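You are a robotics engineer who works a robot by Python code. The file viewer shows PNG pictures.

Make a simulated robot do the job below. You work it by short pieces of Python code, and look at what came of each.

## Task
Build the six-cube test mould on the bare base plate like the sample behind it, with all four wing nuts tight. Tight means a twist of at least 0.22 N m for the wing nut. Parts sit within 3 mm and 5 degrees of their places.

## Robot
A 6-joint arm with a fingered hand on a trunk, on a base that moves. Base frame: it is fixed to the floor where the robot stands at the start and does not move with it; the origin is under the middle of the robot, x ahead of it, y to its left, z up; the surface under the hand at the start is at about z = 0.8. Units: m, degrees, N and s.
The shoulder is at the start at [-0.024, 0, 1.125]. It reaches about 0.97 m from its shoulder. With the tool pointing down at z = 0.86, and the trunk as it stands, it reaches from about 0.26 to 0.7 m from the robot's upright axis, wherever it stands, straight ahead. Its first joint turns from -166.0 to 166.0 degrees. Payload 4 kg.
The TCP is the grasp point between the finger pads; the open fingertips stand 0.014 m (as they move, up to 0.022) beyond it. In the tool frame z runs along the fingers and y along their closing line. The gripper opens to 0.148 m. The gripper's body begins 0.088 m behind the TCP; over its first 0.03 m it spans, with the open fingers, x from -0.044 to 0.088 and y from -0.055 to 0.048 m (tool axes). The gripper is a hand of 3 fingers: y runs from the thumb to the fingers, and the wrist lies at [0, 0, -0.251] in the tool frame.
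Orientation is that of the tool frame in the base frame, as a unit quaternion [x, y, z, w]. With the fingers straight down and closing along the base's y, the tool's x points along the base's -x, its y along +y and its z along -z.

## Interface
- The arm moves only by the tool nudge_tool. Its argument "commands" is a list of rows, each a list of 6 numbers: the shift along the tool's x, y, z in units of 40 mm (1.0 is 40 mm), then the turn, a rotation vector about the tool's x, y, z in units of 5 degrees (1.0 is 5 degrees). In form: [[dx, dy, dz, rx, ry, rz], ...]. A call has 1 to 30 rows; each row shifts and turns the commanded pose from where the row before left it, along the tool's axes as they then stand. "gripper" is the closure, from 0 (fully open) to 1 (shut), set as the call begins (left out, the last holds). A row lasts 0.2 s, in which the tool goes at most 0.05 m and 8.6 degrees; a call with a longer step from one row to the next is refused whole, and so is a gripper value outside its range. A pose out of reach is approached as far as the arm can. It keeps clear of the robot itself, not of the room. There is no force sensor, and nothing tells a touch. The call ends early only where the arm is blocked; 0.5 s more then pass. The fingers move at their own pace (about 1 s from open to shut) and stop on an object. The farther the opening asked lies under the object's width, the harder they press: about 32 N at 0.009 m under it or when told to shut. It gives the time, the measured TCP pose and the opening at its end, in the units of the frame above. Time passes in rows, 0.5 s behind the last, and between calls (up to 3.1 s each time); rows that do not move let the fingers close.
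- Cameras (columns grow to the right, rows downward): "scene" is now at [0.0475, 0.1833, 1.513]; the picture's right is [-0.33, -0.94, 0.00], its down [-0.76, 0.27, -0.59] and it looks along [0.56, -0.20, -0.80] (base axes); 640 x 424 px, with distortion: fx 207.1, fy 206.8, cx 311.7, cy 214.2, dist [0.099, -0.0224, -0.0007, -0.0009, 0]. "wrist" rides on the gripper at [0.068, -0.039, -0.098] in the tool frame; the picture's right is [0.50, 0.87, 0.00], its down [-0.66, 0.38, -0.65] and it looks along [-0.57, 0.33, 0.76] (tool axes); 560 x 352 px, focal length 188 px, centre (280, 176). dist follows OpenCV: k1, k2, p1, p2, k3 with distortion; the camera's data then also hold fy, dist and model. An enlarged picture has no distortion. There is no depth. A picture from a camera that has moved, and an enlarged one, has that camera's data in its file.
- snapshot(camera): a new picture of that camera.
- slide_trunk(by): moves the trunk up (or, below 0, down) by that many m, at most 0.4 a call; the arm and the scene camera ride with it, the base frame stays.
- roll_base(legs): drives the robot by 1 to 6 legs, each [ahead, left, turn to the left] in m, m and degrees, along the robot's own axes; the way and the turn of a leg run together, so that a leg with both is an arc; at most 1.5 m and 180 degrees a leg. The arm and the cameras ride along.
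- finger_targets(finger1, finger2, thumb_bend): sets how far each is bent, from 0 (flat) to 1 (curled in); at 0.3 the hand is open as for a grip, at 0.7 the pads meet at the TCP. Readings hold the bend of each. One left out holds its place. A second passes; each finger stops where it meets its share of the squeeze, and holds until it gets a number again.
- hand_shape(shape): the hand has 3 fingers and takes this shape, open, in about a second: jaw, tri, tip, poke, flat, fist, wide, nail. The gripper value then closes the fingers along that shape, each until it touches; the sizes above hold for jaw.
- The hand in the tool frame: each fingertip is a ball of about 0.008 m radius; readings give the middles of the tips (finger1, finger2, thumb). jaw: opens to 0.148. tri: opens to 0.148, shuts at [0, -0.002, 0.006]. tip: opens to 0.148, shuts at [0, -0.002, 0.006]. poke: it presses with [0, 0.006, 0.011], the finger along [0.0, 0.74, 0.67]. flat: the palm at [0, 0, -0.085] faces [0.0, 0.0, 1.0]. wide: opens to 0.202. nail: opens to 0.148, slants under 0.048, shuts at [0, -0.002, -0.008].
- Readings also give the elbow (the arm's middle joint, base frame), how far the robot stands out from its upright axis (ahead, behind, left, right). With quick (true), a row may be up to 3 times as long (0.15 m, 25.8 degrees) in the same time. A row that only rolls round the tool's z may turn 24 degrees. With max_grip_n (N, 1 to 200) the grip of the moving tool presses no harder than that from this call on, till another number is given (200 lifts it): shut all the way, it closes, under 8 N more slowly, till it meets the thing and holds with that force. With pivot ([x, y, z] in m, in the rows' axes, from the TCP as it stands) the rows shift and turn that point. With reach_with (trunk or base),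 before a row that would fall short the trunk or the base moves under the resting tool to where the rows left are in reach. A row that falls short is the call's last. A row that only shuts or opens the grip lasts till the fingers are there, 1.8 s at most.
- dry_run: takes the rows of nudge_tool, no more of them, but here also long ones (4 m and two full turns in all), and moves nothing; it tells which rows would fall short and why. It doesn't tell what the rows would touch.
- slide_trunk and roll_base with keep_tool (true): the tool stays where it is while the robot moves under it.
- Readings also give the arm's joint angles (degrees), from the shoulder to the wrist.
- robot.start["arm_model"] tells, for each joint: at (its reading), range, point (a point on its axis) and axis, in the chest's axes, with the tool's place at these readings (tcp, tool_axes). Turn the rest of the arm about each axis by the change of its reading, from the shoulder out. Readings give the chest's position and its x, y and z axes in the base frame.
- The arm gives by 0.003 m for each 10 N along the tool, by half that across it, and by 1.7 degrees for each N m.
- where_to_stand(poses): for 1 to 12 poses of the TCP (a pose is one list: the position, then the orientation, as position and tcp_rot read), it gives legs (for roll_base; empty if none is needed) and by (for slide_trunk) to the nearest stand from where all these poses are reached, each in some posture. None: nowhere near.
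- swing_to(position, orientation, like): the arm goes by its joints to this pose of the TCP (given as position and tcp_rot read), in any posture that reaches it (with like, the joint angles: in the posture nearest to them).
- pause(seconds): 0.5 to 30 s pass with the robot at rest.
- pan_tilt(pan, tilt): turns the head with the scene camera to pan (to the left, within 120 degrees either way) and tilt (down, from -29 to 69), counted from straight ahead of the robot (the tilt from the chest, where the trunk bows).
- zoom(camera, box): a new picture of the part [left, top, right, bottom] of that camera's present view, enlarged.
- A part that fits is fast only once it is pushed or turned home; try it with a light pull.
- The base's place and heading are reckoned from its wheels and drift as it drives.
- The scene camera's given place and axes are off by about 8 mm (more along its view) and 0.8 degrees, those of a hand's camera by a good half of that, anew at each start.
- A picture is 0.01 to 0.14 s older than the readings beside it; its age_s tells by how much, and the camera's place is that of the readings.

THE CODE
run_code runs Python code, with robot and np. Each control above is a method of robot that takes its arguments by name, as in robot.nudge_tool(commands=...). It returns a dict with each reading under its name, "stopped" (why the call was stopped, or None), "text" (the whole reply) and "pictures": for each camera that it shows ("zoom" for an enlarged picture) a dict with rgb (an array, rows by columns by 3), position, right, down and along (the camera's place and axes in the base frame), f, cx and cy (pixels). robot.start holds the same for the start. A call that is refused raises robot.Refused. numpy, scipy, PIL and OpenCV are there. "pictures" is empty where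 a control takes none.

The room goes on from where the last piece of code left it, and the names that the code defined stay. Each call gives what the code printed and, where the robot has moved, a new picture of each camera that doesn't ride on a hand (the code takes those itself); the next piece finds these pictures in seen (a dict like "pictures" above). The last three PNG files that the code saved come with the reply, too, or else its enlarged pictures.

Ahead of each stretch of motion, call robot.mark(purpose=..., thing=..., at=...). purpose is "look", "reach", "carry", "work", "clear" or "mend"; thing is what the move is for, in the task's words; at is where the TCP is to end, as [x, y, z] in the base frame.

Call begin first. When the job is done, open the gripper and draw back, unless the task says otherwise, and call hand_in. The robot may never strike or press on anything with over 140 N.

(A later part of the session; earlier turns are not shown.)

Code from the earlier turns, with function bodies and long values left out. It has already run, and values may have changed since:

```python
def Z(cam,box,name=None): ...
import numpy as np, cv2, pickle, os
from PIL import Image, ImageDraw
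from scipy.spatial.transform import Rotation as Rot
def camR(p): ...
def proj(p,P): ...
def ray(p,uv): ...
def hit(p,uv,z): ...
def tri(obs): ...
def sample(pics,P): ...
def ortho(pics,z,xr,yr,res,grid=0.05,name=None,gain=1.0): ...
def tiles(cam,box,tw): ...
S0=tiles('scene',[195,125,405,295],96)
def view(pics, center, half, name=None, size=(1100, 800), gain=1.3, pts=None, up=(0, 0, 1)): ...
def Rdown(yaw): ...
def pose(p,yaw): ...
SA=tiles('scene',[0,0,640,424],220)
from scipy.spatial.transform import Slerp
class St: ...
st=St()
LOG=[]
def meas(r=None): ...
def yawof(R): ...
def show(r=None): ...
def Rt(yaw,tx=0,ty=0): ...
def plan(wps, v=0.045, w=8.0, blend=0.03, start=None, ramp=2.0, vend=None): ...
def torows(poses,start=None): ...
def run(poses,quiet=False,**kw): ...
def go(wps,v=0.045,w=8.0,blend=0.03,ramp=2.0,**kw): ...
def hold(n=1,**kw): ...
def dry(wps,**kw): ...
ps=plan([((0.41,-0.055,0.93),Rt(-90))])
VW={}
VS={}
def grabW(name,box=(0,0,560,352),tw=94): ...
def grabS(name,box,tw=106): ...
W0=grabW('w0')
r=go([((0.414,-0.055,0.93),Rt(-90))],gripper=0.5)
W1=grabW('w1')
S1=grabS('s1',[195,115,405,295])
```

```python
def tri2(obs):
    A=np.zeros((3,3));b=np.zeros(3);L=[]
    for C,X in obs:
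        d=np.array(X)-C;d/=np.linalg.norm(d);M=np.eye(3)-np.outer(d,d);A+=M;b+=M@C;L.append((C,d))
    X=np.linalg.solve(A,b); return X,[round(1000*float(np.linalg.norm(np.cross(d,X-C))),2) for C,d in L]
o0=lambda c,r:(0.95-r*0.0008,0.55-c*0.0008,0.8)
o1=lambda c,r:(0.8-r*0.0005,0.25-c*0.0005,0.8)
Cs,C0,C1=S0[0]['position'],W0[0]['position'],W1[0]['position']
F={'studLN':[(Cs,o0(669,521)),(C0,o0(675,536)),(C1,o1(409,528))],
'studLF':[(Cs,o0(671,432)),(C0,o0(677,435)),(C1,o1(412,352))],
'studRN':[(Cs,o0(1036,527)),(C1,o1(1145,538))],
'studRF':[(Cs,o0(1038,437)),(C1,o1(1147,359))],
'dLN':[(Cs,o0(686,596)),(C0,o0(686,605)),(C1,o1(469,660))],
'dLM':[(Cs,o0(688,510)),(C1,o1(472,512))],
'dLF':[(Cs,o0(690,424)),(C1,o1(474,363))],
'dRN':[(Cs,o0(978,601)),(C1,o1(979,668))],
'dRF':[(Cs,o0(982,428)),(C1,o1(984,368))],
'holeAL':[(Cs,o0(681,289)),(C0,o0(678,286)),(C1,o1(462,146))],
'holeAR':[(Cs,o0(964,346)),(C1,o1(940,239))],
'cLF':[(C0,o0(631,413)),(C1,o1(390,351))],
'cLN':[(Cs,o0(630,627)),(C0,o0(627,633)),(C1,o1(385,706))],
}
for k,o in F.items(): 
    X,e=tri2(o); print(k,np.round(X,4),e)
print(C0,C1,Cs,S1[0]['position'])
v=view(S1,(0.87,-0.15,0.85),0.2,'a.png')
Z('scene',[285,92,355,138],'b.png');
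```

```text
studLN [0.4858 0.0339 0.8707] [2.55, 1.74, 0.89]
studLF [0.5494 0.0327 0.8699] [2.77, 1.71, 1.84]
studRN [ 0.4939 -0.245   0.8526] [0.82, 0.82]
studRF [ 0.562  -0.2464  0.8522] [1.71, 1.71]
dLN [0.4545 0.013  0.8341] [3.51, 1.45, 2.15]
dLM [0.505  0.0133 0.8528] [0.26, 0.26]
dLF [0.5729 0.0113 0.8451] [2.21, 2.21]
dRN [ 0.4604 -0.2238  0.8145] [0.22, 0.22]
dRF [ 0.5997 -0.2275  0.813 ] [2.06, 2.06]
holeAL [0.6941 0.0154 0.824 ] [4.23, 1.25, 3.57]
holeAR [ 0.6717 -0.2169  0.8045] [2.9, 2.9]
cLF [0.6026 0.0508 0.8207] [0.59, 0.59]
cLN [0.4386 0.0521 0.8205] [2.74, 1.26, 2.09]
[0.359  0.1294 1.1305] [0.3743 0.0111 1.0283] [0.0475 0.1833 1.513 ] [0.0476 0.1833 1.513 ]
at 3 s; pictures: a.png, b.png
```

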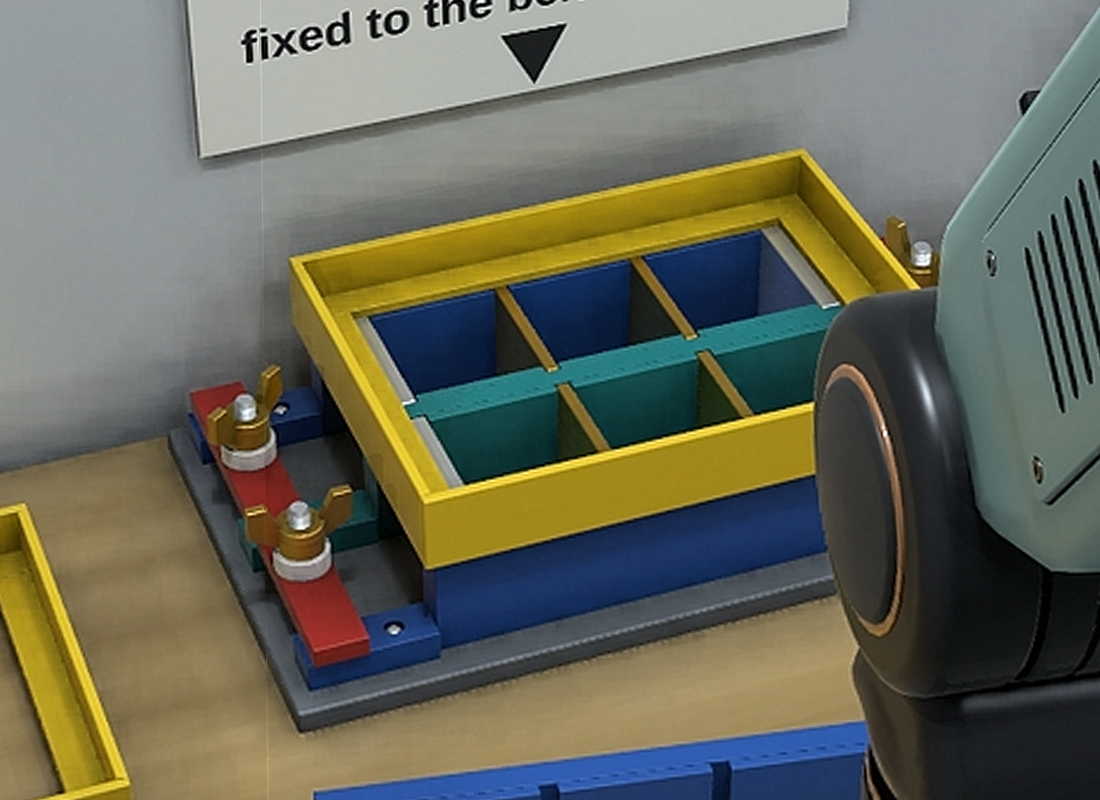

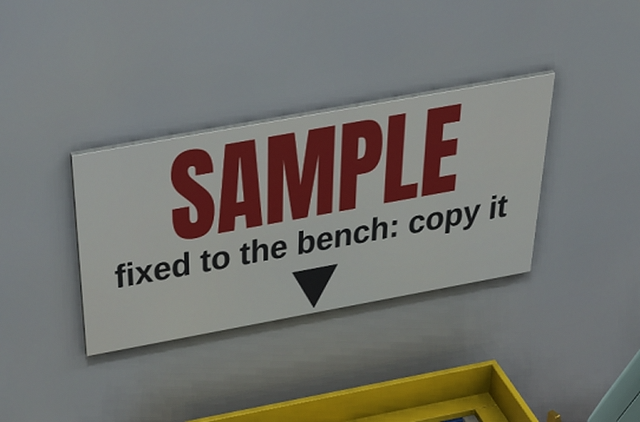

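```python
def rect(pics,c,half,res):
    n=int(round(half/res)); t=(np.arange(-n,n+1))*res
    X,Y=np.meshgrid(c[0]-t,c[1]-t,indexing='ij')
    return sample(pics,np.stack([X,Y,np.full_like(X,c[2])],-1))
def onz(C,X,z):
    d=np.array(X)-C; return C+d*(z-C[2])/d[2]
def montage(ims,labels,cols,name,gain=1.2):
    h=max(i.shape[0] for i in ims);w=max(i.shape[1] for i in ims); rows=-(-len(ims)//cols)
    M=Image.new('RGB',(cols*(w+2),rows*(h+2))); d=ImageDraw.Draw(M)
    for k,(im,l) in enumerate(zip(ims,labels)):
        x,y=(k%cols)*(w+2),(k//cols)*(h+2)
        M.paste(Image.fromarray(np.clip(im*float(gain),0,255).astype(np.uint8)),(x,y)); d.text((x+2,y+2),l,fill=(255,255,0))
    M.save(name)
zg={'s':0.86,'d':0.822,'h':0.812,'c':0.81}
ims=[];lb=[]
for k,o in F.items():
    for C,X in o:
        pics,n=(S0,'s0') if C is Cs else (W0,'w0') if C is C0 else (W1,'w1')
        ims.append(rect(pics,onz(C,X,zg[k[0]]),0.009,0.0001)); lb.append(k+' '+n)
montage(ims,lb,7,'a.png')
```

```text
at 3 s; pictures: a.png
```

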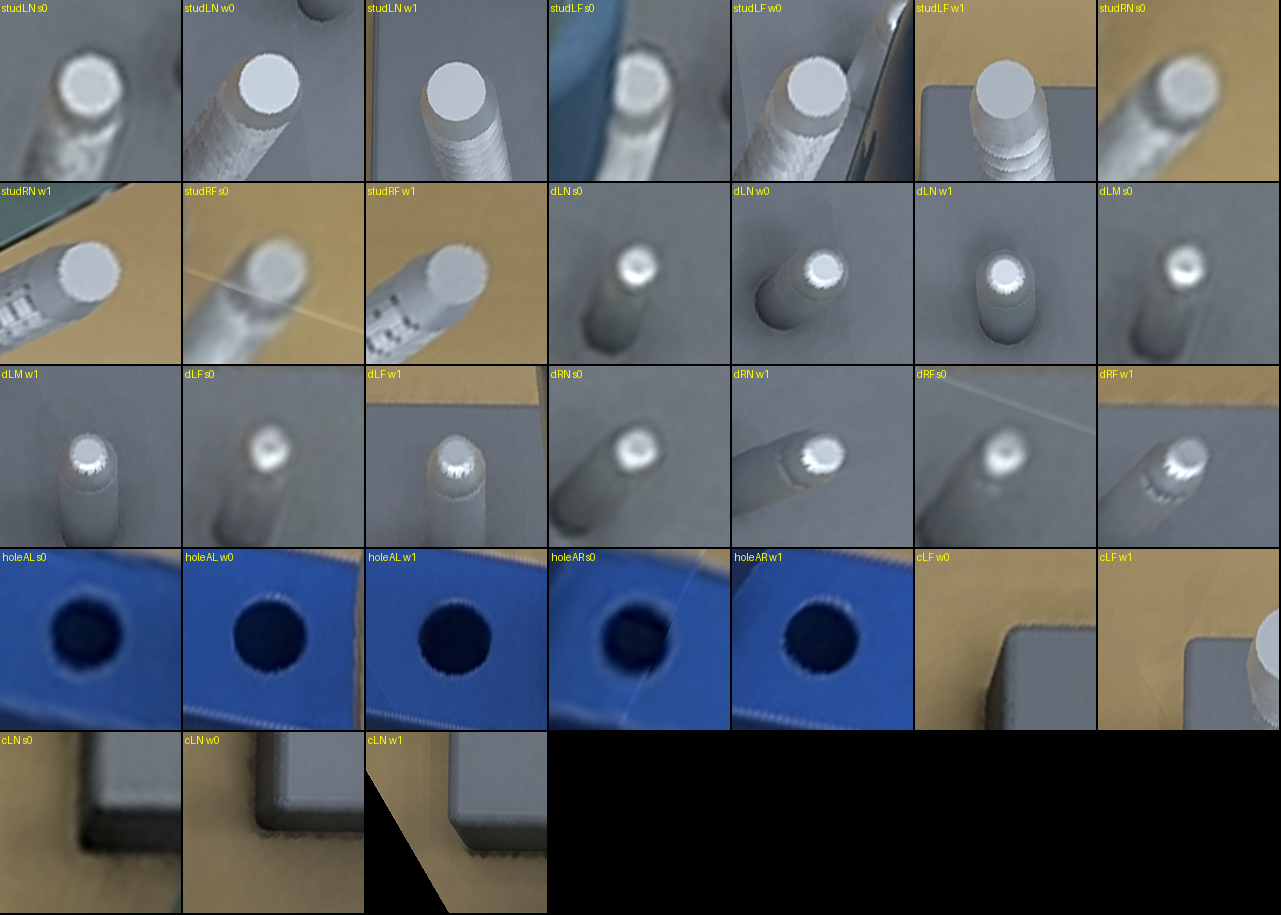

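```python
from scipy.optimize import least_squares
from scipy import ndimage as ndi
def sample(pics,P):
    out=np.zeros(P.shape[:2]+(3,),np.uint8); best=np.zeros(P.shape[:2])
    p=pics[0]; q=(P-p['position'])@camR(p).T
    ok=q[...,2]>1e-6; a=q[...,0]/np.where(ok,q[...,2],1); b=q[...,1]/np.where(ok,q[...,2],1)
    if not ok.any(): return out
    a0,a1,b0,b1=a[ok].min(),a[ok].max(),b[ok].min(),b[ok].max()
    for p in pics:
        h,w=p['rgb'].shape[:2]
        if p['f']*a1+p['cx']<0 or p['f']*a0+p['cx']>w or p['f']*b1+p['cy']<0 or p['f']*b0+p['cy']>h: continue
        u=p['f']*a+p['cx']+PO;v=p['f']*b+p['cy']+PO
        m=np.minimum(np.minimum(u,w-1-u),np.minimum(v,h-1-v))
        sc=np.where((m>0)&ok,np.round(np.log(p['f']),0)*1000+np.clip(m,0,200),0)
        k=sc>best
        if not k.any(): continue
        im=cv2.remap(p['rgb'],np.clip(u,-5,w+5).astype(np.float32),np.clip(v,-5,h+5).astype(np.float32),cv2.INTER_CUBIC,borderMode=cv2.BORDER_REPLICATE)
        out[k]=im[k]; best[k]=sc[k]
    return out
PO=0.0
def findcircle(pics,c,r,pol=0,fix=False,rng=0.45,arc=None,iters=3,ch=None):
    # pol +1: bright inside, -1: dark inside, 0: any colour step. returns centre on plane z=c[2], radius, rms, edge points
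    c=np.array(c,float); A=np.radians(np.arange(0,360,6.0)) if arc is None else np.radians(np.linspace(arc[0],arc[1],40))
    for it in range(iters):
        w=rng*r*(1 if it==0 else 0.55); t=r+np.linspace(-w,w,41)
        P=np.stack([c[0]+np.outer(np.cos(A),t),c[1]+np.outer(np.sin(A),t),np.full((len(A),len(t)),c[2])],-1)
        im=sample(pics,P).astype(float)
        g=ndi.gaussian_filter1d(im,2.0,axis=1,order=1,mode='nearest')
        g=np.linalg.norm(g,axis=2) if pol==0 else -pol*(g.mean(2) if ch is None else g[...,ch])
        j=np.clip(g.argmax(1),1,39); i=np.arange(len(A)); gm=g[i,j]
        den=g[i,j-1]-2*gm+g[i,j+1]; dj=np.where(den<-1e-9,0.5*(g[i,j-1]-g[i,j+1])/np.minimum(den,-1e-9),0).clip(-1,1)
        rr=t[j]+dj*(t[1]-t[0]); E=np.c_[c[0]+rr*np.cos(A),c[1]+rr*np.sin(A)]
        wt=np.sqrt(np.clip(gm/max(np.percentile(gm,70),1e-6),0,1))
        f=lambda x:(np.hypot(E[:,0]-x[0]/1e3,E[:,1]-x[1]/1e3)-(r if fix else x[2]/1e3))*1e3*wt
        s=least_squares(f,np.r_[c[:2],r]*1e3,loss='cauchy',f_scale=0.12)
        c[:2]=s.x[:2]/1e3
        if not fix: r=s.x[2]/1e3
    return c,r,float(np.median(np.abs(s.fun))),E
def circim(pics,c,r,half=0.009,res=0.0001):
    im=rect(pics,c,half,res).copy(); n=im.shape[0]//2
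    for a in np.arange(0,6.28,0.26): im[int(round(n-r/res*np.cos(a))),int(round(n-r/res*np.sin(a)))]=(255,0,0)
    im[n-1:n+2,n-1:n+2]=(255,0,0); return im
# all circle features: name -> (z guess, radius, polarity, {view: ortho point})
G={}
spec={'s':(0.86,0.003,1),'d':(0.822,0.0018,1),'h':(0.812,0.0036,-1)}
for k,o in F.items():
    if k[0]=='c': continue
    G[k]=spec[k[0]]+({('s0' if C is Cs else 'w0' if C is C0 else 'w1'):X for C,X in o},)
G['dRM']=spec['d']+({'s0':o0(980,515)},)
G['holeTL']=spec['h']+({'s0':o0(616,665),'w0':o0(612,674)},)
G['holeTR']=spec['h']+({'s0':o0(904,675)},)
G['holeB']=spec['h']+({'s0':o0(214,391),'w0':o0(195,392)},)
G['bar1a']=(0.808,0.0048,-1,{'s0':o0(482,552),'w0':o0(474,556)})
G['bar1b']=(0.808,0.0048,-1,{'s0':o0(484,468),'w0':o0(476,471)})
G['bar2a']=(0.808,0.0048,-1,{'s0':o0(291,186),'w0':o0(277,182)})
G['bar2b']=(0.808,0.0048,-1,{'s0':o0(286,103),'w0':o0(271,96)})
G['wash1']=(0.808,0.0045,-1,{'s0':o0(561,606),'w0':o0(556,611)})
G['wash2']=(0.808,0.0045,-1,{'s0':o0(565,530),'w0':o0(560,533)})
G['wash3']=(0.808,0.0045,-1,{'w0':o0(427,324)})
G['wash4']=(0.808,0.0045,-1,{'s0':o0(1012,234),'w1':o1(1016,57)})
VV={'s0':S0,'w0':W0,'w1':W1,'s1':S1}
OBS={};ims=[];lb=[]
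for k,(z,r,pol,o) in G.items():
    for vn,X in o.items():
        pics=VV[vn]; c,rr,e,E=findcircle(pics,onz(pics[0]['position'],X,z),r,pol,rng=0.6)
        OBS[(k,vn)]=c; ims.append(circim(pics,c,rr,0.007)); lb.append('%s %s r%.2f e%.2f'%(k,vn,rr*1e3,e))
montage(ims,lb,9,'a.png')
```

```text
at 3 s; pictures: a.png
```

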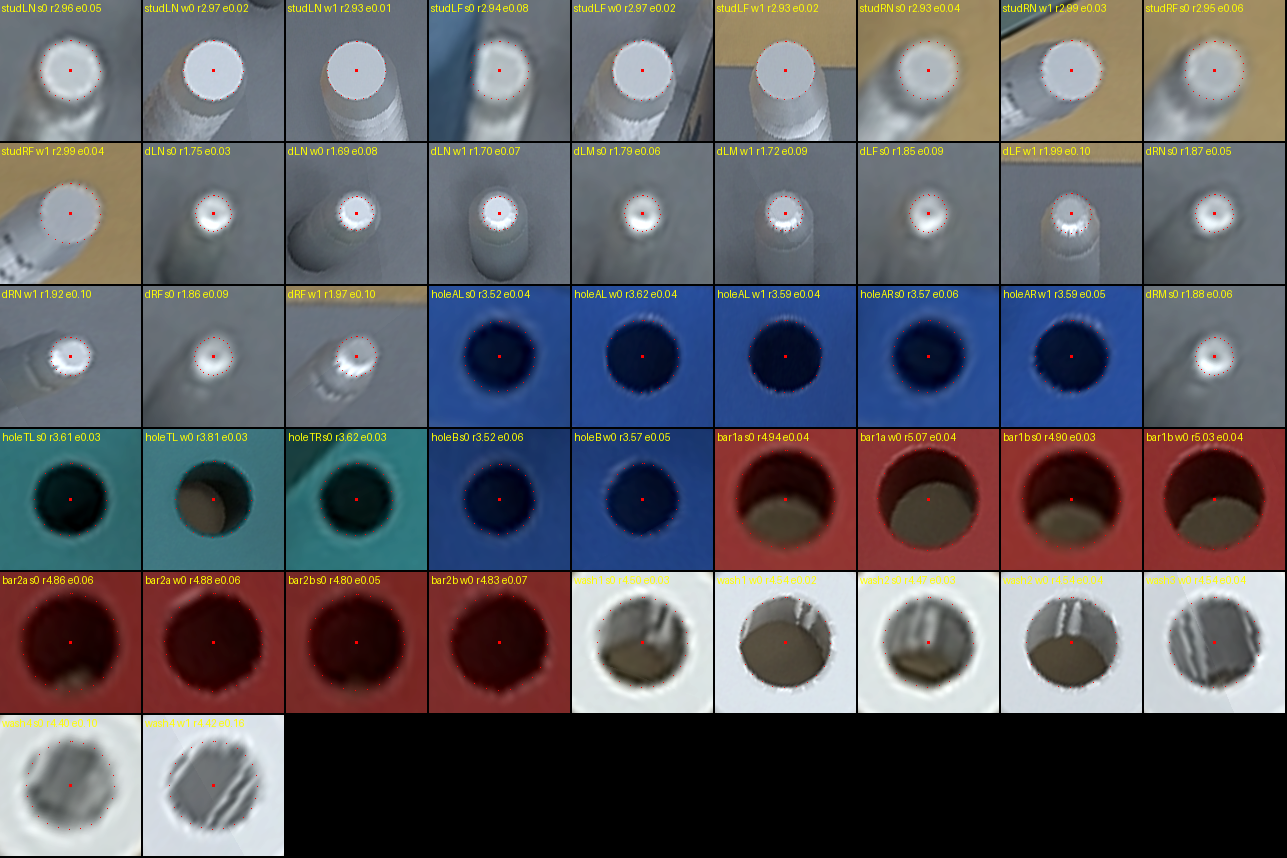

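```python
CAM0={vn:{k:np.array(VV[vn][0][k]).copy() for k in('position','right','down','along')} for vn in VV}
def camdir(cam,X):
    d=camR(cam)@(np.array(X)-cam['position']); return d/np.linalg.norm(d)
RAYS={k:camdir(CAM0[k[1]],X) for k,X in OBS.items()}
def corr(cam,c6):
    M=camR(cam); 
    return cam['position']+M.T@np.array(c6[:3])/1e3, Rot.from_rotvec(np.radians(c6[3:6])).as_matrix().T@M
PL=['cx','cy','yaw','sa','sb','da','db','zs','zd']
def platepts(p):
    out={}; c,s=np.cos(np.radians(p['yaw'])),np.sin(np.radians(p['yaw']))
    def T(u,v,z): return np.array([p['cx']+c*u-s*v,p['cy']+s*u+c*v,z])/1e3
    for n,sv in(('L',1),('R',-1)):
        for m,su in(('N',-1),('F',1)): out['stud'+n+m]=T(su*p['sb'],sv*p['sa'],p['zs'])
        for m,su in(('N',-1),('M',0),('F',1)): out['d'+n+m]=T(su*p['db'],sv*p['da'],p['zd'])
    return out
def solveBA(RAYS,CAM0,free,extra=None,verbose=True,pnoise=(0.3,0.06)):
    views=sorted({k[1] for k in RAYS}); x0={}
    x0.update(dict(zip(PL,[530,-105,-1,140,34,116,68,860,822])))
    x0.update({'zh':812,'zb':808,'zw':808})
    for i in range(6): x0['W%d'%i]=0;x0['S%d'%i]=0
    for v in views:
        if v[0]=='w':
            for i in range(6): x0[v+'_%d'%i]=0
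    for k,X in free.items():
        x0[k+'x']=X[0]*1e3;x0[k+'y']=X[1]*1e3
        if k[:4] not in('hole','bar1','bar2','wash'): x0[k+'z']=X[2]*1e3
    names=list(x0)
    def pts(p):
        P=platepts(p)
        for k in free: P[k]=np.array([p[k+'x'],p[k+'y'],p[{'hole':'zh','bar1':'zb','bar2':'zb','wash':'zw'}.get(k[:4],k+'z')]])/1e3
        return P
    def res(x,det=False):
        p=dict(zip(names,x)); P=pts(p); r=[]; cams={}; D={}
        for v in views:
            c6=np.array([p[v[0].upper()+'%d'%i] for i in range(6)])
            if v[0]=='w':
                n6=np.array([p[v+'_%d'%i] for i in range(6)]); r+=list(n6/np.repeat(pnoise,3)); c6=c6+n6
            cams[v]=corr(CAM0[v],c6)
        for (k,v),d in RAYS.items():
            C,M=cams[v]; q=M@(P[k]-C); e=np.cross(q,d)*1e3; sg=(0.12 if v[0]=='w' else 0.2)*(2 if k[0]=='d' else 1)
            r+=list(e/sg); D[(k,v)]=np.linalg.norm(e)
        r+=[p['W%d'%i]/(3 if i<3 else 0.35) for i in range(6)]+[p['S%d'%i]/(6 if i<3 else 0.6) for i in range(6)]
        for a,b,L in(('holeAL','holeAR',2*p['da']),('holeTL','holeTR',2*p['da']),('bar1a','bar1b',2*p['sb']),('bar2a','bar2b',2*p['sb'])):
            if a in P and b in P: r.append((np.linalg.norm(P[a]-P[b])*1e3-L)/0.05)
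        if extra: r+=extra(p,P,cams)
        return (p,P,D) if det else np.array(r)
    s=least_squares(res,np.array([x0[n] for n in names],float),loss='soft_l1',f_scale=2.0)
    p,P,D=res(s.x,True); cov=np.linalg.pinv(s.jac.T@s.jac); sd=dict(zip(names,np.sqrt(np.diag(cov))))
    if verbose:
        print('cost',round(s.cost,1),'n',len(s.fun)); print({n:'%.2f±%.2f'%(p[n],sd[n]) for n in names if n in PL or n[0] in 'WSz' or '_' in n})
        print('worst',sorted([(round(e,2),k) for k,e in D.items()])[::-1][:6])
    return p,P
free={k:np.mean([X for (kk,v),X in OBS.items() if kk==k],0) for k in G if k[:4] in('hole','bar1','bar2','wash')}
pB,PB=solveBA(RAYS,CAM0,free)
for k in free: print(k,np.round(PB[k],4))
```

```text
cost 4.3 n 169
{'cx': '524.22±1.53', 'cy': '-101.06±1.53', 'yaw': '-0.91±0.31', 'sa': '134.32±0.80', 'sb': '32.59±0.18', 'da': '112.58±0.67', 'db': '66.26±0.38', 'zs': '859.60±3.48', 'zd': '824.64±3.60', 'zh': '816.04±3.69', 'zb': '811.85±3.72', 'zw': '812.23±3.78', 'W0': '-1.50±0.60', 'S0': '-1.93±1.75', 'W1': '1.51±1.96', 'S1': '-6.42±2.01', 'W2': '2.95±2.40', 'S2': '-1.08±3.43', 'W3': '0.16±0.06', 'S3': '-0.51±0.07', 'W4': '0.21±0.20', 'S4': '-0.21±0.19', 'W5': '0.16±0.23', 'S5': '-0.11±0.25', 'w0_0': '0.01±0.30', 'w0_1': '-0.02±0.30', 'w0_2': '0.05±0.30', 'w0_3': '-0.01±0.05', 'w0_4': '0.00±0.05', 'w0_5': '-0.01±0.05', 'w1_0': '-0.03±0.30', 'w1_1': '0.03±0.30', 'w1_2': '-0.02±0.30', 'w1_3': '0.01±0.05', 'w1_4': '0.00±0.05', 'w1_5': '0.01±0.05'}
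worst [(np.float64(0.2), ('dRF', 'w1')), (np.float64(0.17), ('dLF', 's0')), (np.float64(0.15), ('dLM', 'w1')), (np.float64(0.15), ('dLF', 'w1')), (np.float64(0.14), ('dRM', 's0')), (np.float64(0.14), ('dLN', 'w0'))]
holeAL [0.7025 0.0163 0.816 ]
holeAR [ 0.6579 -0.2044  0.816 ]
holeTL [0.4099 0.0651 0.816 ]
holeTR [ 0.4026 -0.1599  0.816 ]
holeB [0.6235 0.381  0.816 ]
bar1a [0.5011 0.1701 0.8119]
bar1b [0.5663 0.1687 0.8119]
bar2a [0.787  0.3211 0.8119]
bar2b [0.852  0.3258 0.8119]
wash1 [0.4589 0.1077 0.8122]
wash2 [0.5185 0.1047 0.8122]
wash3 [0.6778 0.2064 0.8122]
wash4 [ 0.7488 -0.2438  0.8122]
at 3 s; pictures: none, as the robot has not moved
```

```python
CAL={'w':np.array([pB['W%d'%i] for i in range(6)]),'s':np.array([pB['S%d'%i] for i in range(6)])}
def fix(pics,kind,n6=0):
    C,M=corr(pics[0],CAL[kind]+n6)
    return [dict(p,position=C,right=M[0],down=M[1],along=M[2]) for p in pics]
def cw(n): return fix(VW[n]['pics'],'w')
def cs(n): return fix(VS[n]['pics'],'s')
a=ortho(cs('s0'),0.854,(0.36,0.44),(-0.21,0.11),0.00025,grid=0.01,gain=1.5)
b=ortho(cw('w1'),0.854,(0.36,0.44),(-0.21,0.11),0.00025,grid=0.01,gain=1.5)
c=ortho(cs('s0'),0.816,(0.37,0.45),(-0.21,0.11),0.00025,grid=0.01,gain=1.5)
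Image.fromarray(np.vstack([a[:320],b[:320],c[:320]])).save('a.png')
```

```text
at 3 s; pictures: a.png
```

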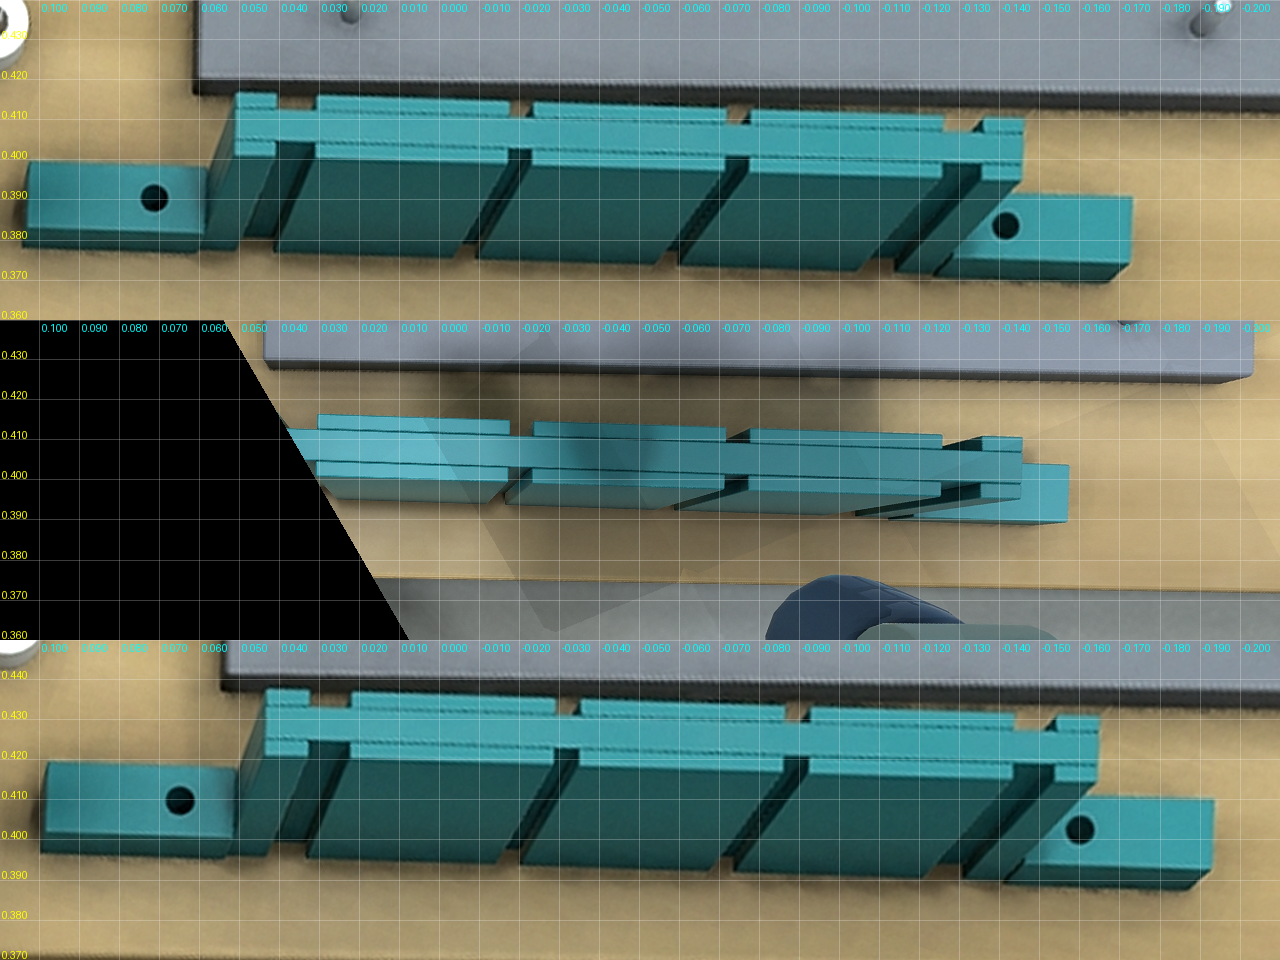

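```python
def err():
    p,R=meas(); return p-st.cp, R*st.cR.inv()
def tocmd(p,R):
    e,eR=err(); return np.array(p)-e, eR.inv()*R
tc=(PB['holeTL']+PB['holeTR'])/2
R=Rt(-91.86); p=np.r_[tc[:2],0.844]+R.apply([0,0.0053,0])
robot.mark(purpose="reach",thing="teal middle wall",at=list(map(float,p)))
pc,Rc=tocmd(p,R)
go([(pc+[0,0,0.04],Rc),(pc,Rc)],v=0.03,gripper=0.6)
print(p)
grabW('w2')
Image.fromarray(robot.snapshot(camera='wrist')['pictures']['wrist']['rgb']).save('a.png')
ortho(cw('w2'),0.854,(0.34,0.6),(-0.21,0.11),0.0003,grid=0.01,gain=1.5,name='b.png');
grabS('s2',[280,170,400,270])
v=view(cs('s2'),(0.41,-0.05,0.88),0.16,'c.png')
```

```text
t 4.5 stop=None pos [ 0.4115 -0.0472  0.844 ] yaw -91.94 zax [-0.0015 -0.0042 -1.    ] open 0.0591
   meas-cmd mm [-1.1 -0.2 -1.7] deg [-0.08 -0.08 -0.  ] bend [0.54, 0.54, 0.54] tips [[0.0338, 0.0191, 0.0055], [-0.0338, 0.0192, 0.006], [0.0002, -0.0375, 0.0053]]
   q [6.1, 30.9, 0.0, 117.4, 1.5, 24.2, -5.5] chest [-0.0545, -0.0002, 1.1291] base [0.0034, -0.0033, -0.0]
[ 0.41154374 -0.04756904  0.844     ]
at 5 s; pictures: scene, a.png, b.png, c.png
```

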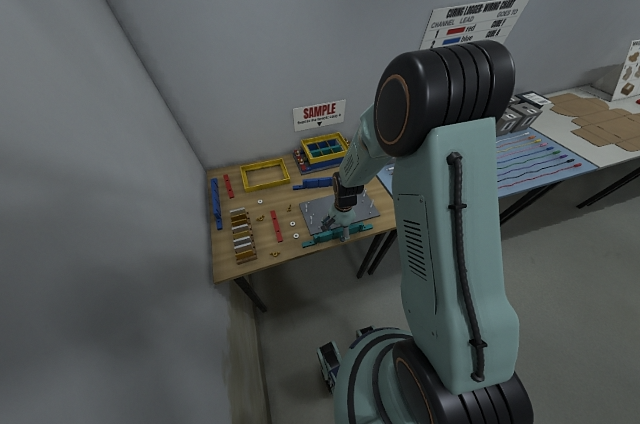

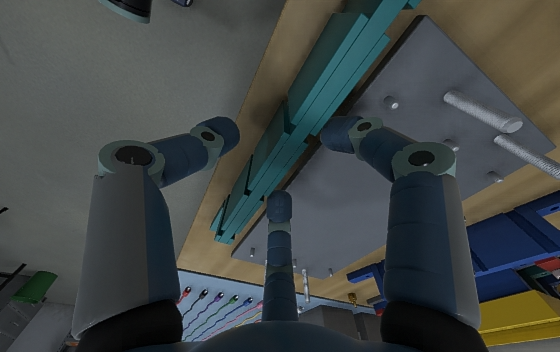

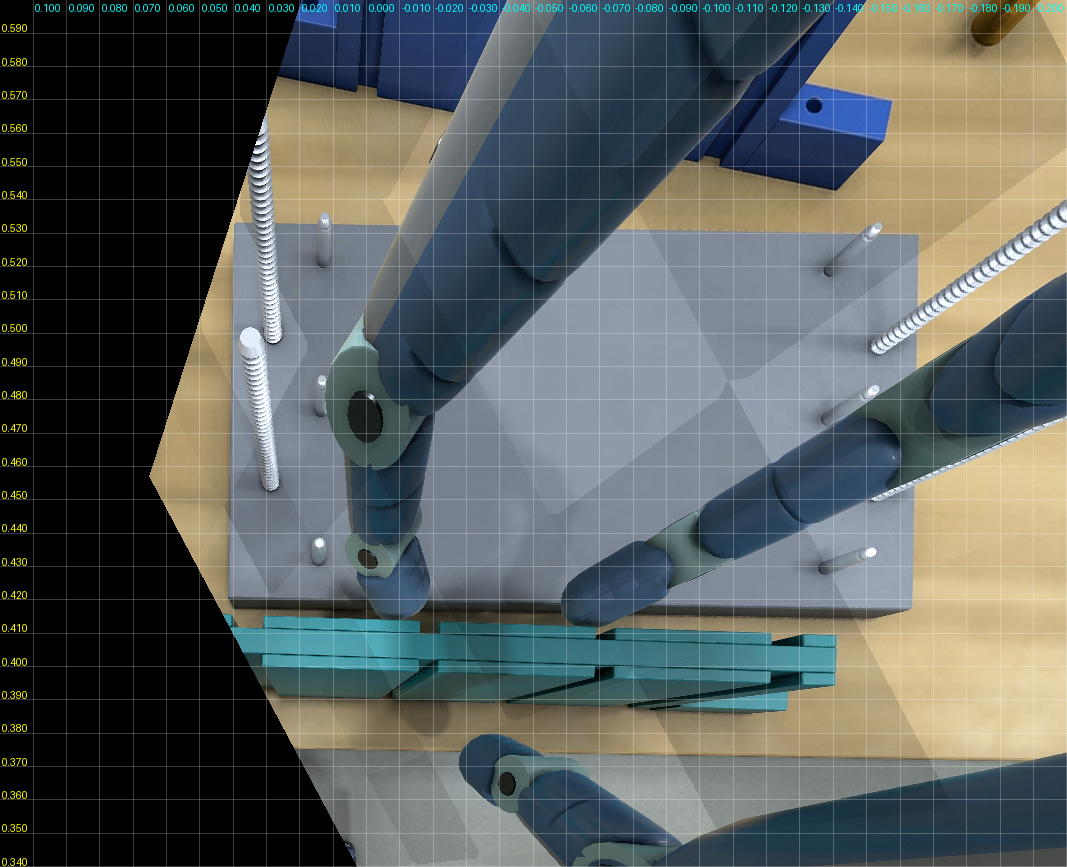

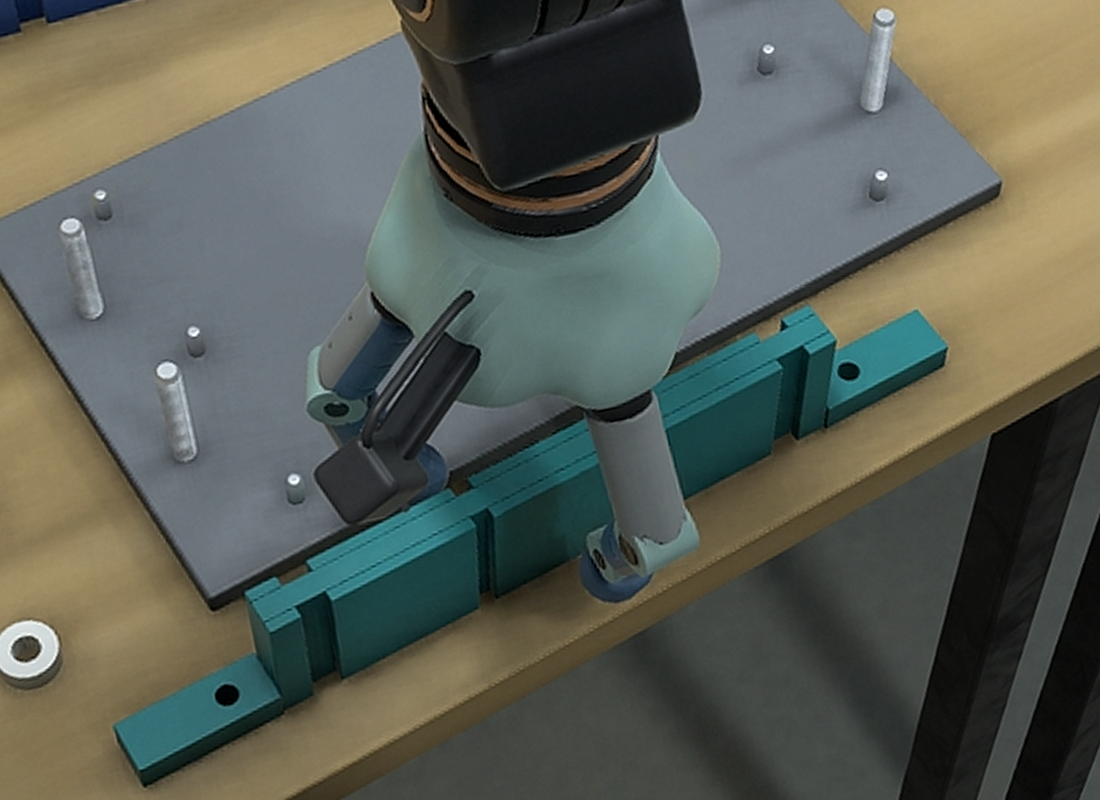

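```python
def addview(vn,items,name='a.png',cols=9):
    kind=vn[0]; raw=(VW if kind=='w' else VS)[vn]['pics']; pics=fix(raw,kind)
    CAM0[vn]={k:np.array(raw[0][k]).copy() for k in('position','right','down','along')}
    ims=[];lb=[]
    for k,X in items.items():
        r,pol=(0.003,1) if k[:4]=='stud' else (0.0018,1) if k[0]=='d' else (0.0036,-1) if k[:4]=='hole' else (0.005,-1) if k[:3]=='bar' else (0.0045,-1)
        X0=PB.get(k,X); X=X0 if X is None else onz(pics[0]['position'],X,X0[2])
        c,rr,e,E=findcircle(pics,X,r,pol,rng=0.6)
        RAYS[(k,vn)]=camdir(pics[0],c); ims.append(circim(pics,c,rr,0.007)); lb.append('%s %s r%.2f e%.2f'%(k,vn,rr*1e3,e))
    if name: montage(ims,lb,cols,name)
    return ims,lb
o2=lambda c,r:(0.6-r*0.0003,0.11-c*0.0003,0.854)
i1,l1=addview('w2',{'studLN':o2(250,336),'dLN':o2(319,544),'dLM':o2(321,380),'dLF':o2(325,219),'dRN':o2(870,552),'dRM':o2(873,390),'dRF':o2(877,228),'holeAR':o2(814,105)},None)
i2,l2=addview('s2',{k:None for k in['studLN','studLF','studRN','dLN','dLM','dLF','dRN','dRM','holeTL','holeTR','wash1','wash2']},None)
montage(i1+i2,l1+l2,9,'a.png')
# corners of the wall top, right end
ims=[];lb=[]
for vn,pics,X in(('s0',cs('s0'),(0.4023,-0.1455,0.854)),('w1',cw('w1'),(0.4023,-0.1455,0.854)),('w2',cw('w2'),(0.4023,-0.141,0.854))):
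    ims.append(rect(pics,X,0.014,0.00007)); lb.append(vn)
montage(ims,lb,3,'b.png',1.6)
```

```text
at 5 s; pictures: a.png, b.png
```

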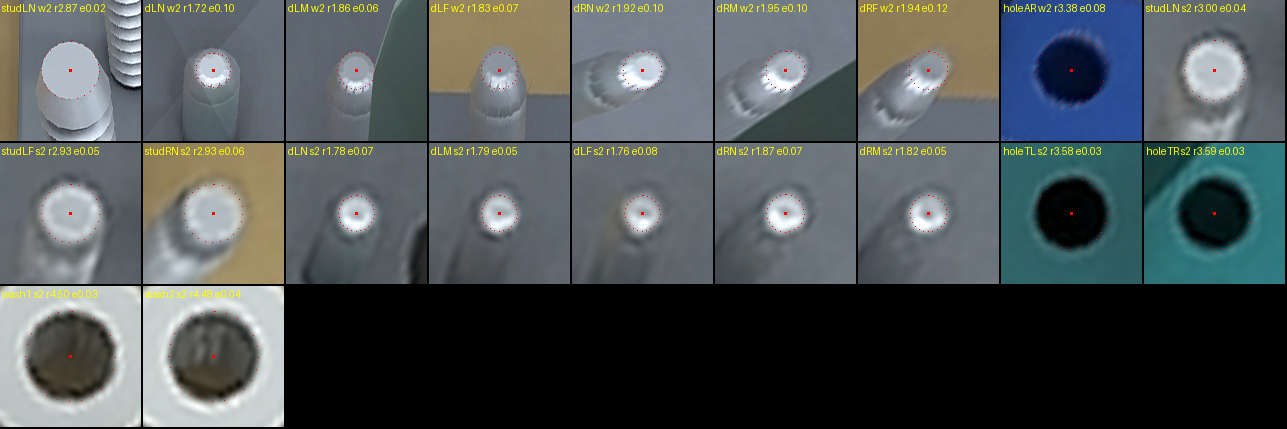

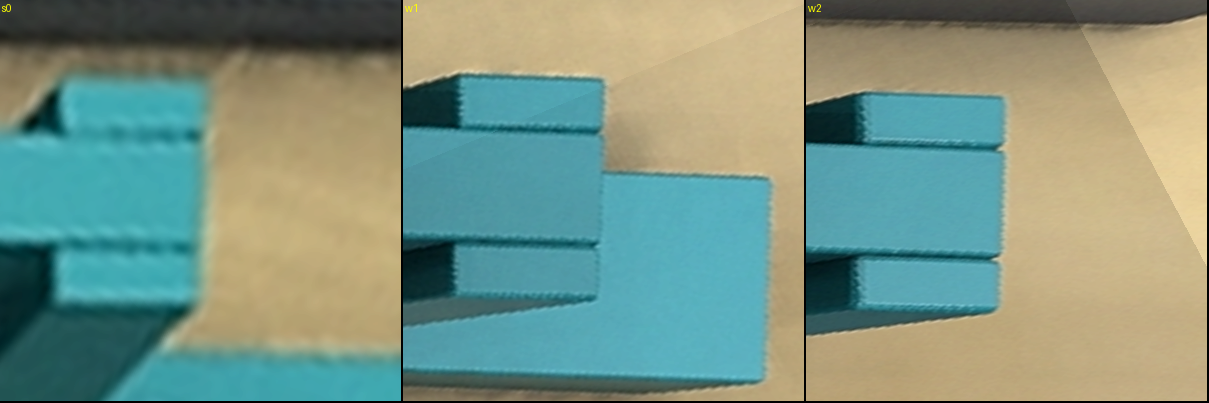

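```python
def rp(c,half,res,col,row): 
    n=int(round(half/res)); return np.array([c[0]-(row-n)*res,c[1]-(col-n)*res,c[2]])
for vn,pics,X,a,b in(('s0',cs('s0'),(0.4023,-0.1455,0.854),(208,81),(199,305)),('w1',cw('w1'),(0.4023,-0.1455,0.854),(605-403,77),(598-403,299)),('w2',cw('w2'),(0.4023,-0.141,0.854),(1005-806,96),(998-806,311))):
    RAYS[('kT1',vn)]=camdir(pics[0],rp(X,0.014,0.00007,*a)); RAYS[('kT2',vn)]=camdir(pics[0],rp(X,0.014,0.00007,*b))
free['kT1']=np.array([0.41,-0.145,0.854]);free['kT2']=np.array([0.395,-0.145,0.854])
pB,PB=solveBA(RAYS,CAM0,free)
for k in free: print(k,np.round(PB[k],4))
CAL={'w':np.array([pB['W%d'%i] for i in range(6)]),'s':np.array([pB['S%d'%i] for i in range(6)])}
```

```text
cost 11.4 n 253
{'cx': '526.44±1.18', 'cy': '-102.54±1.29', 'yaw': '-0.90±0.30', 'sa': '135.74±0.47', 'sb': '32.91±0.11', 'da': '113.77±0.40', 'db': '66.91±0.23', 'zs': '856.11±3.34', 'zd': '820.81±3.38', 'zh': '811.94±3.43', 'zb': '807.68±3.46', 'zw': '807.98±3.47', 'W0': '-1.05±0.54', 'S0': '-2.52±1.70', 'W1': '1.45±2.11', 'S1': '-5.77±2.06', 'W2': '4.39±2.48', 'S2': '-5.44±2.99', 'W3': '0.15±0.05', 'S3': '-0.50±0.06', 'W4': '0.21±0.20', 'S4': '-0.20±0.18', 'W5': '0.14±0.23', 'S5': '-0.12±0.24', 'w0_0': '0.01±0.30', 'w0_1': '0.08±0.30', 'w0_2': '-0.06±0.29', 'w0_3': '-0.01±0.05', 'w0_4': '0.01±0.05', 'w0_5': '-0.01±0.05', 'w1_0': '-0.04±0.24', 'w1_1': '-0.40±0.27', 'w1_2': '0.20±0.23', 'w1_3': '0.05±0.05', 'w1_4': '-0.01±0.04', 'w1_5': '0.01±0.04', 'w2_0': '0.02±0.24', 'w2_1': '0.30±0.30', 'w2_2': '-0.09±0.26', 'w2_3': '-0.03±0.05', 'w2_4': '0.01±0.05', 'w2_5': '0.00±0.04'}
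worst [(np.float64(0.24), ('dRM', 's2')), (np.float64(0.24), ('dLF', 's0')), (np.float64(0.21), ('dLF', 's2')), (np.float64(0.19), ('dRN', 's2')), (np.float64(0.19), ('dLM', 'w2')), (np.float64(0.19), ('dLM', 's2'))]
holeAL [0.7067 0.0161 0.8119]
holeAR [ 0.6616 -0.207   0.8119]
holeTL [0.411  0.0653 0.8119]
holeTR [ 0.4036 -0.1621  0.8119]
holeB [0.6266 0.3844 0.8119]
bar1a [0.5031 0.1714 0.8077]
bar1b [0.569  0.17   0.8077]
bar2a [0.7919 0.3241 0.8077]
bar2b [0.8576 0.3288 0.8077]
wash1 [0.4605 0.1083 0.808 ]
wash2 [0.5207 0.1053 0.808 ]
wash3 [0.6817 0.2081 0.808 ]
wash4 [ 0.7535 -0.2469  0.808 ]
kT1 [ 0.4121 -0.1484  0.8496]
kT2 [ 0.3963 -0.1479  0.8496]
at 5 s; pictures: none, as the robot has not moved
```

```python
r=run([(st.cp+[0.001,-0.001,-0.001],st.cR)]*4,gripper=1.0)
print(r['text'])
grabW('w3'); grabS('s3',[280,170,400,270])
Image.fromarray(robot.snapshot(camera='wrist')['pictures']['wrist']['rgb']).save('a.png')
v=view(cw('w3'),(0.41,-0.05,0.85),0.06,'b.png')
for k in('holeTL','holeTR'):
    print(k,[np.round(findcircle(cs(n),PB[k],0.0036,-1,rng=0.6)[0],5) for n in('s2','s3')])
```

```text
t 5.8 stop=None pos [ 0.4124 -0.0474  0.8433] yaw -91.94 zax [-0.0015 -0.0042 -1.    ] open 0.0289
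   meas-cmd mm [-1.2  0.6 -1.4] deg [-0.08 -0.08 -0.  ] bend [0.62, 0.62, 0.63] tips [[0.0203, 0.0114, 0.0065], [-0.0208, 0.0114, 0.0058], [0.0002, -0.021, 0.0061]]
   q [6.3, 31.1, 0.0, 117.1, 1.6, 24.2, -5.7] chest [-0.0545, -0.0002, 1.1291] base [0.0034, -0.0033, -0.0]
time_s: 5.8
position: [0.4124, -0.0474, 0.8433]
tcp_rot: [0.719, 0.695, -0.002, 0.001]
opening: 0.0289
shape: jaw
bend: [0.62, 0.62, 0.63]
fingertips: [[0.0203, 0.0114, 0.0065], [-0.0208, 0.0114, 0.0058], [0.0002, -0.021, 0.0061]]
joint angles: [6.3, 31.1, 0.0, 117.1, 1.6, 24.2, -5.7]
elbow: [0.237, -0.025, 1.3926]
joints allow a turn about the tool's z of: [180.0, -160.0]
trunk travel left (down, up): [-0.275, 0.042]
robot x, y, heading: [0.0034, -0.0033, -0.0]
stands out: [0.464, 0.278, 0.353, 0.26]
chest position: [-0.0545, -0.0002, 1.1291]
chest axes: [[0.9912, 0.0, -0.1322], [0.0, 1.0, 0.0], [0.1322, 0.0, 0.9912]]
head pan, tilt: [-19.5, 53.5]
holeTL [array([0.4111 , 0.06518, 0.81194]), array([0.41105, 0.06521, 0.81194])]
holeTR [array([ 0.40374, -0.1622 ,  0.81194]), array([ 0.40371, -0.16219,  0.81194])]
at 6 s; pictures: scene, a.png, b.png
```

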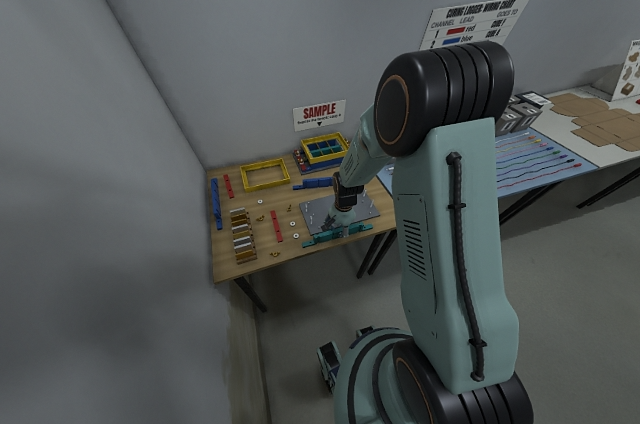

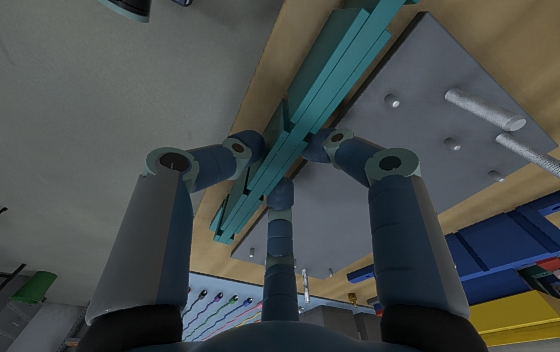

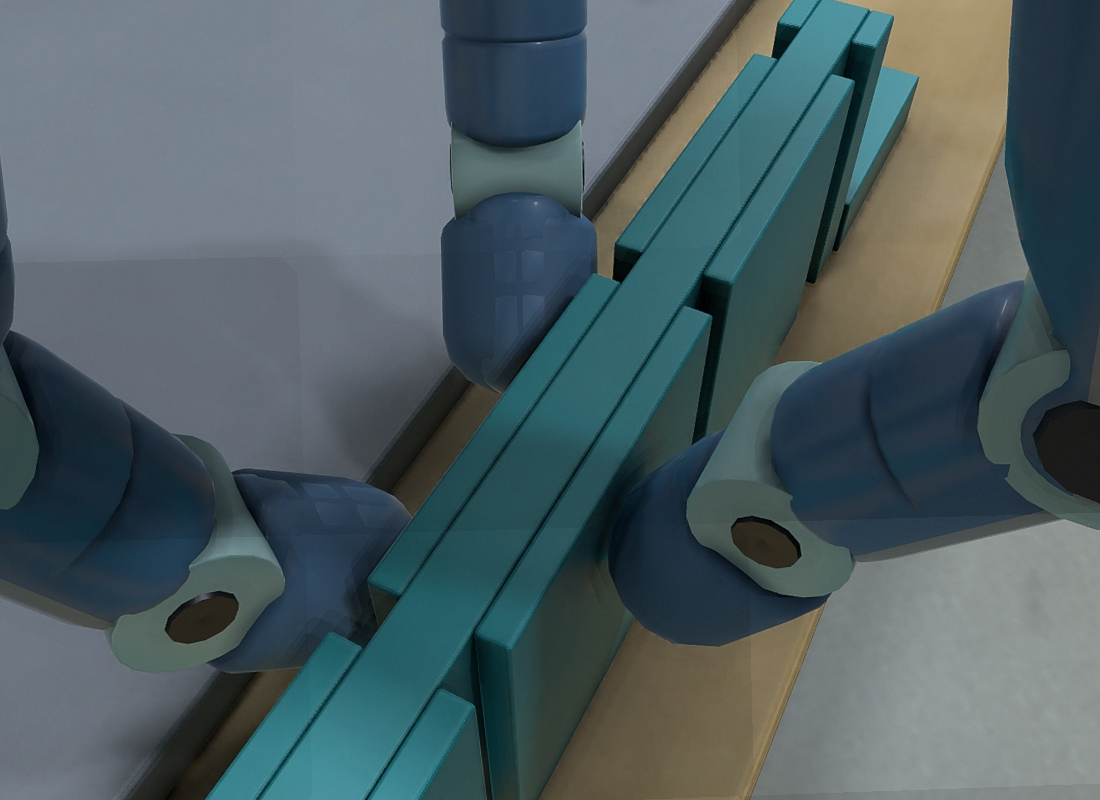

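```python
def Rz(a): return Rot.from_euler('z',a,degrees=True)
def inhand(pw,Rw,r=None):
    p,R=meas(r); return R.inv().apply(np.array(pw)-p),R.inv()*Rw
def toolfor(pw,Rw,ih):
    R=Rw*ih[1].inv(); return np.array(pw)-R.apply(ih[0]),R
def partat(ih,r=None):
    p,R=meas(r); return p+R.apply(ih[0]),R*ih[1]
def plate(u,v,z):
    return np.r_[np.array([pB['cx'],pB['cy']])/1e3+Rz(pB['yaw']).apply([u,v,0])[:2],z]
tc=(PB['holeTL']+PB['holeTR'])/2; d=PB['holeTL']-PB['holeTR']; ty=np.degrees(np.arctan2(-d[0],d[1]))
ih=inhand(np.r_[tc[:2],0.8],Rz(ty)); print(ty,ih[0])
p,R=toolfor(plate(0,0,0.826),Rz(pB['yaw']),ih); pc,Rc=tocmd(p,R)
robot.mark(purpose="carry",thing="teal middle wall",at=list(map(float,p-[0,0,0.016])))
go([(st.cp+[0,0,0.08],st.cR),(pc+[0,0,0.054],Rc),(pc,Rc)],v=0.03,blend=0.02)
print(p)
grabW('w4'); grabS('s4',[280,160,400,260])
Image.fromarray(robot.snapshot(camera='wrist')['pictures']['wrist']['rgb']).save('a.png')
v=view(cs('s4'),(0.526,-0.10,0.85),0.17,'c.png')
```

```text
-1.8585600001909952 [-0.00101655 -0.00496686  0.04331144]
t 8.6 stop=None pos [ 0.5323 -0.1025  0.8706] yaw -90.97 zax [-0.0057  0.     -1.    ] open 0.0001
   meas-cmd mm [-0.4 -0.5 -0.1] deg [0.17 0.17 0.01] bend [0.71, 0.71, 0.7] tips [[0.0055, 0.0025, 0.0064], [-0.0043, 0.0036, 0.0062], [0.0006, -0.0061, 0.0049]]
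   q [10.5, 40.6, 0.0, 88.8, 1.9, 43.4, -10.8] chest [-0.0546, -0.0002, 1.1291] base [0.0034, -0.0033, -0.0]
[ 0.53148917 -0.10142471  0.8693    ]
at 9 s; pictures: scene, a.png, c.png
```

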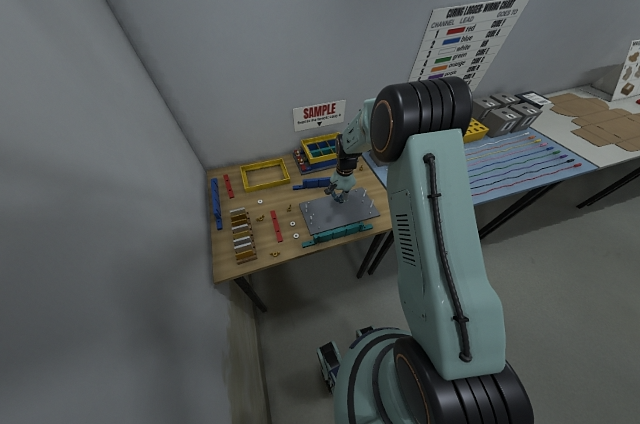

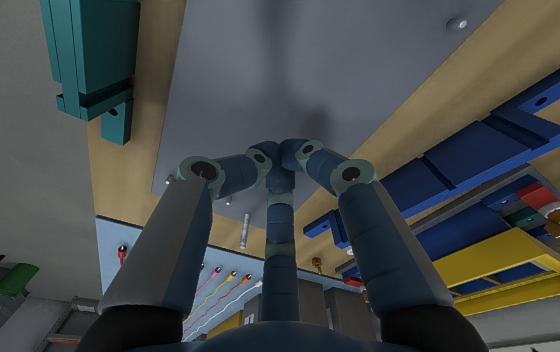

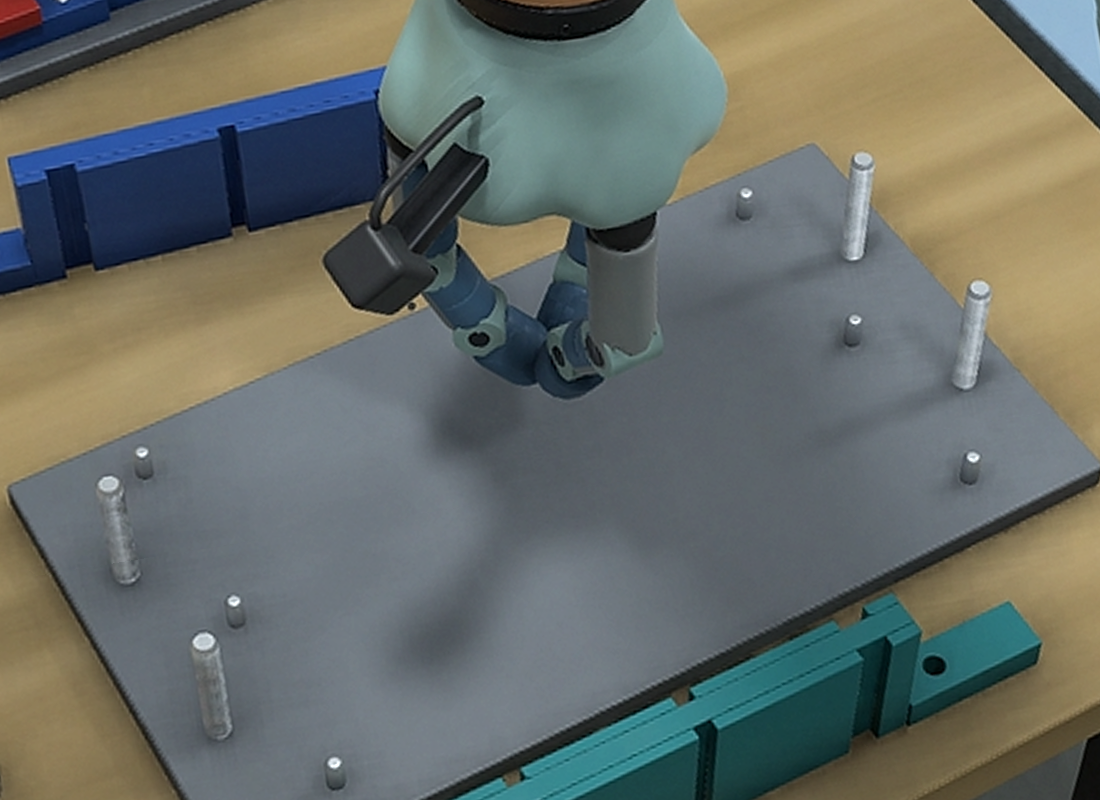

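```python
for k in('holeTL','holeTR'):
    print(k,[np.round(findcircle(cs(n),PB[k],0.0036,-1,rng=0.6)[0],5) for n in('s2','s3','s4')])
v=view(cs('s4'),(0.41,-0.05,0.83),0.17,'a.png')
v=view(cs('s3'),(0.41,-0.05,0.86),0.08,'b.png')
v=view(cw('w4'),(0.53,-0.10,0.875),0.05,'c.png')
print(LOG[-1][2]['text'])
```

```text
holeTL [array([0.4111 , 0.06518, 0.81194]), array([0.41105, 0.06521, 0.81194]), array([0.4112 , 0.06514, 0.81194])]
holeTR [array([ 0.40374, -0.1622 ,  0.81194]), array([ 0.40371, -0.16219,  0.81194]), array([ 0.40386, -0.16237,  0.81194])]
time_s: 8.6
position: [0.5323, -0.1025, 0.8706]
tcp_rot: [0.713, 0.701, -0.002, -0.002]
opening: 0.0001
shape: jaw
bend: [0.71, 0.71, 0.7]
fingertips: [[0.0055, 0.0025, 0.0064], [-0.0043, 0.0036, 0.0062], [0.0006, -0.0061, 0.0049]]
joint angles: [10.5, 40.6, 0.0, 88.8, 1.9, 43.4, -10.8]
elbow: [0.2777, -0.0487, 1.3493]
joints allow a turn about the tool's z of: [180.0, -160.0]
trunk travel left (down, up): [-0.275, 0.042]
robot x, y, heading: [0.0034, -0.0033, -0.0]
stands out: [0.588, 0.278, 0.353, 0.26]
chest position: [-0.0546, -0.0002, 1.1291]
chest axes: [[0.9912, 0.0, -0.1321], [0.0, 1.0, 0.0], [0.1321, 0.0, 0.9912]]
head pan, tilt: [-19.5, 53.5]
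at 9 s; pictures: a.png, b.png, c.png
```

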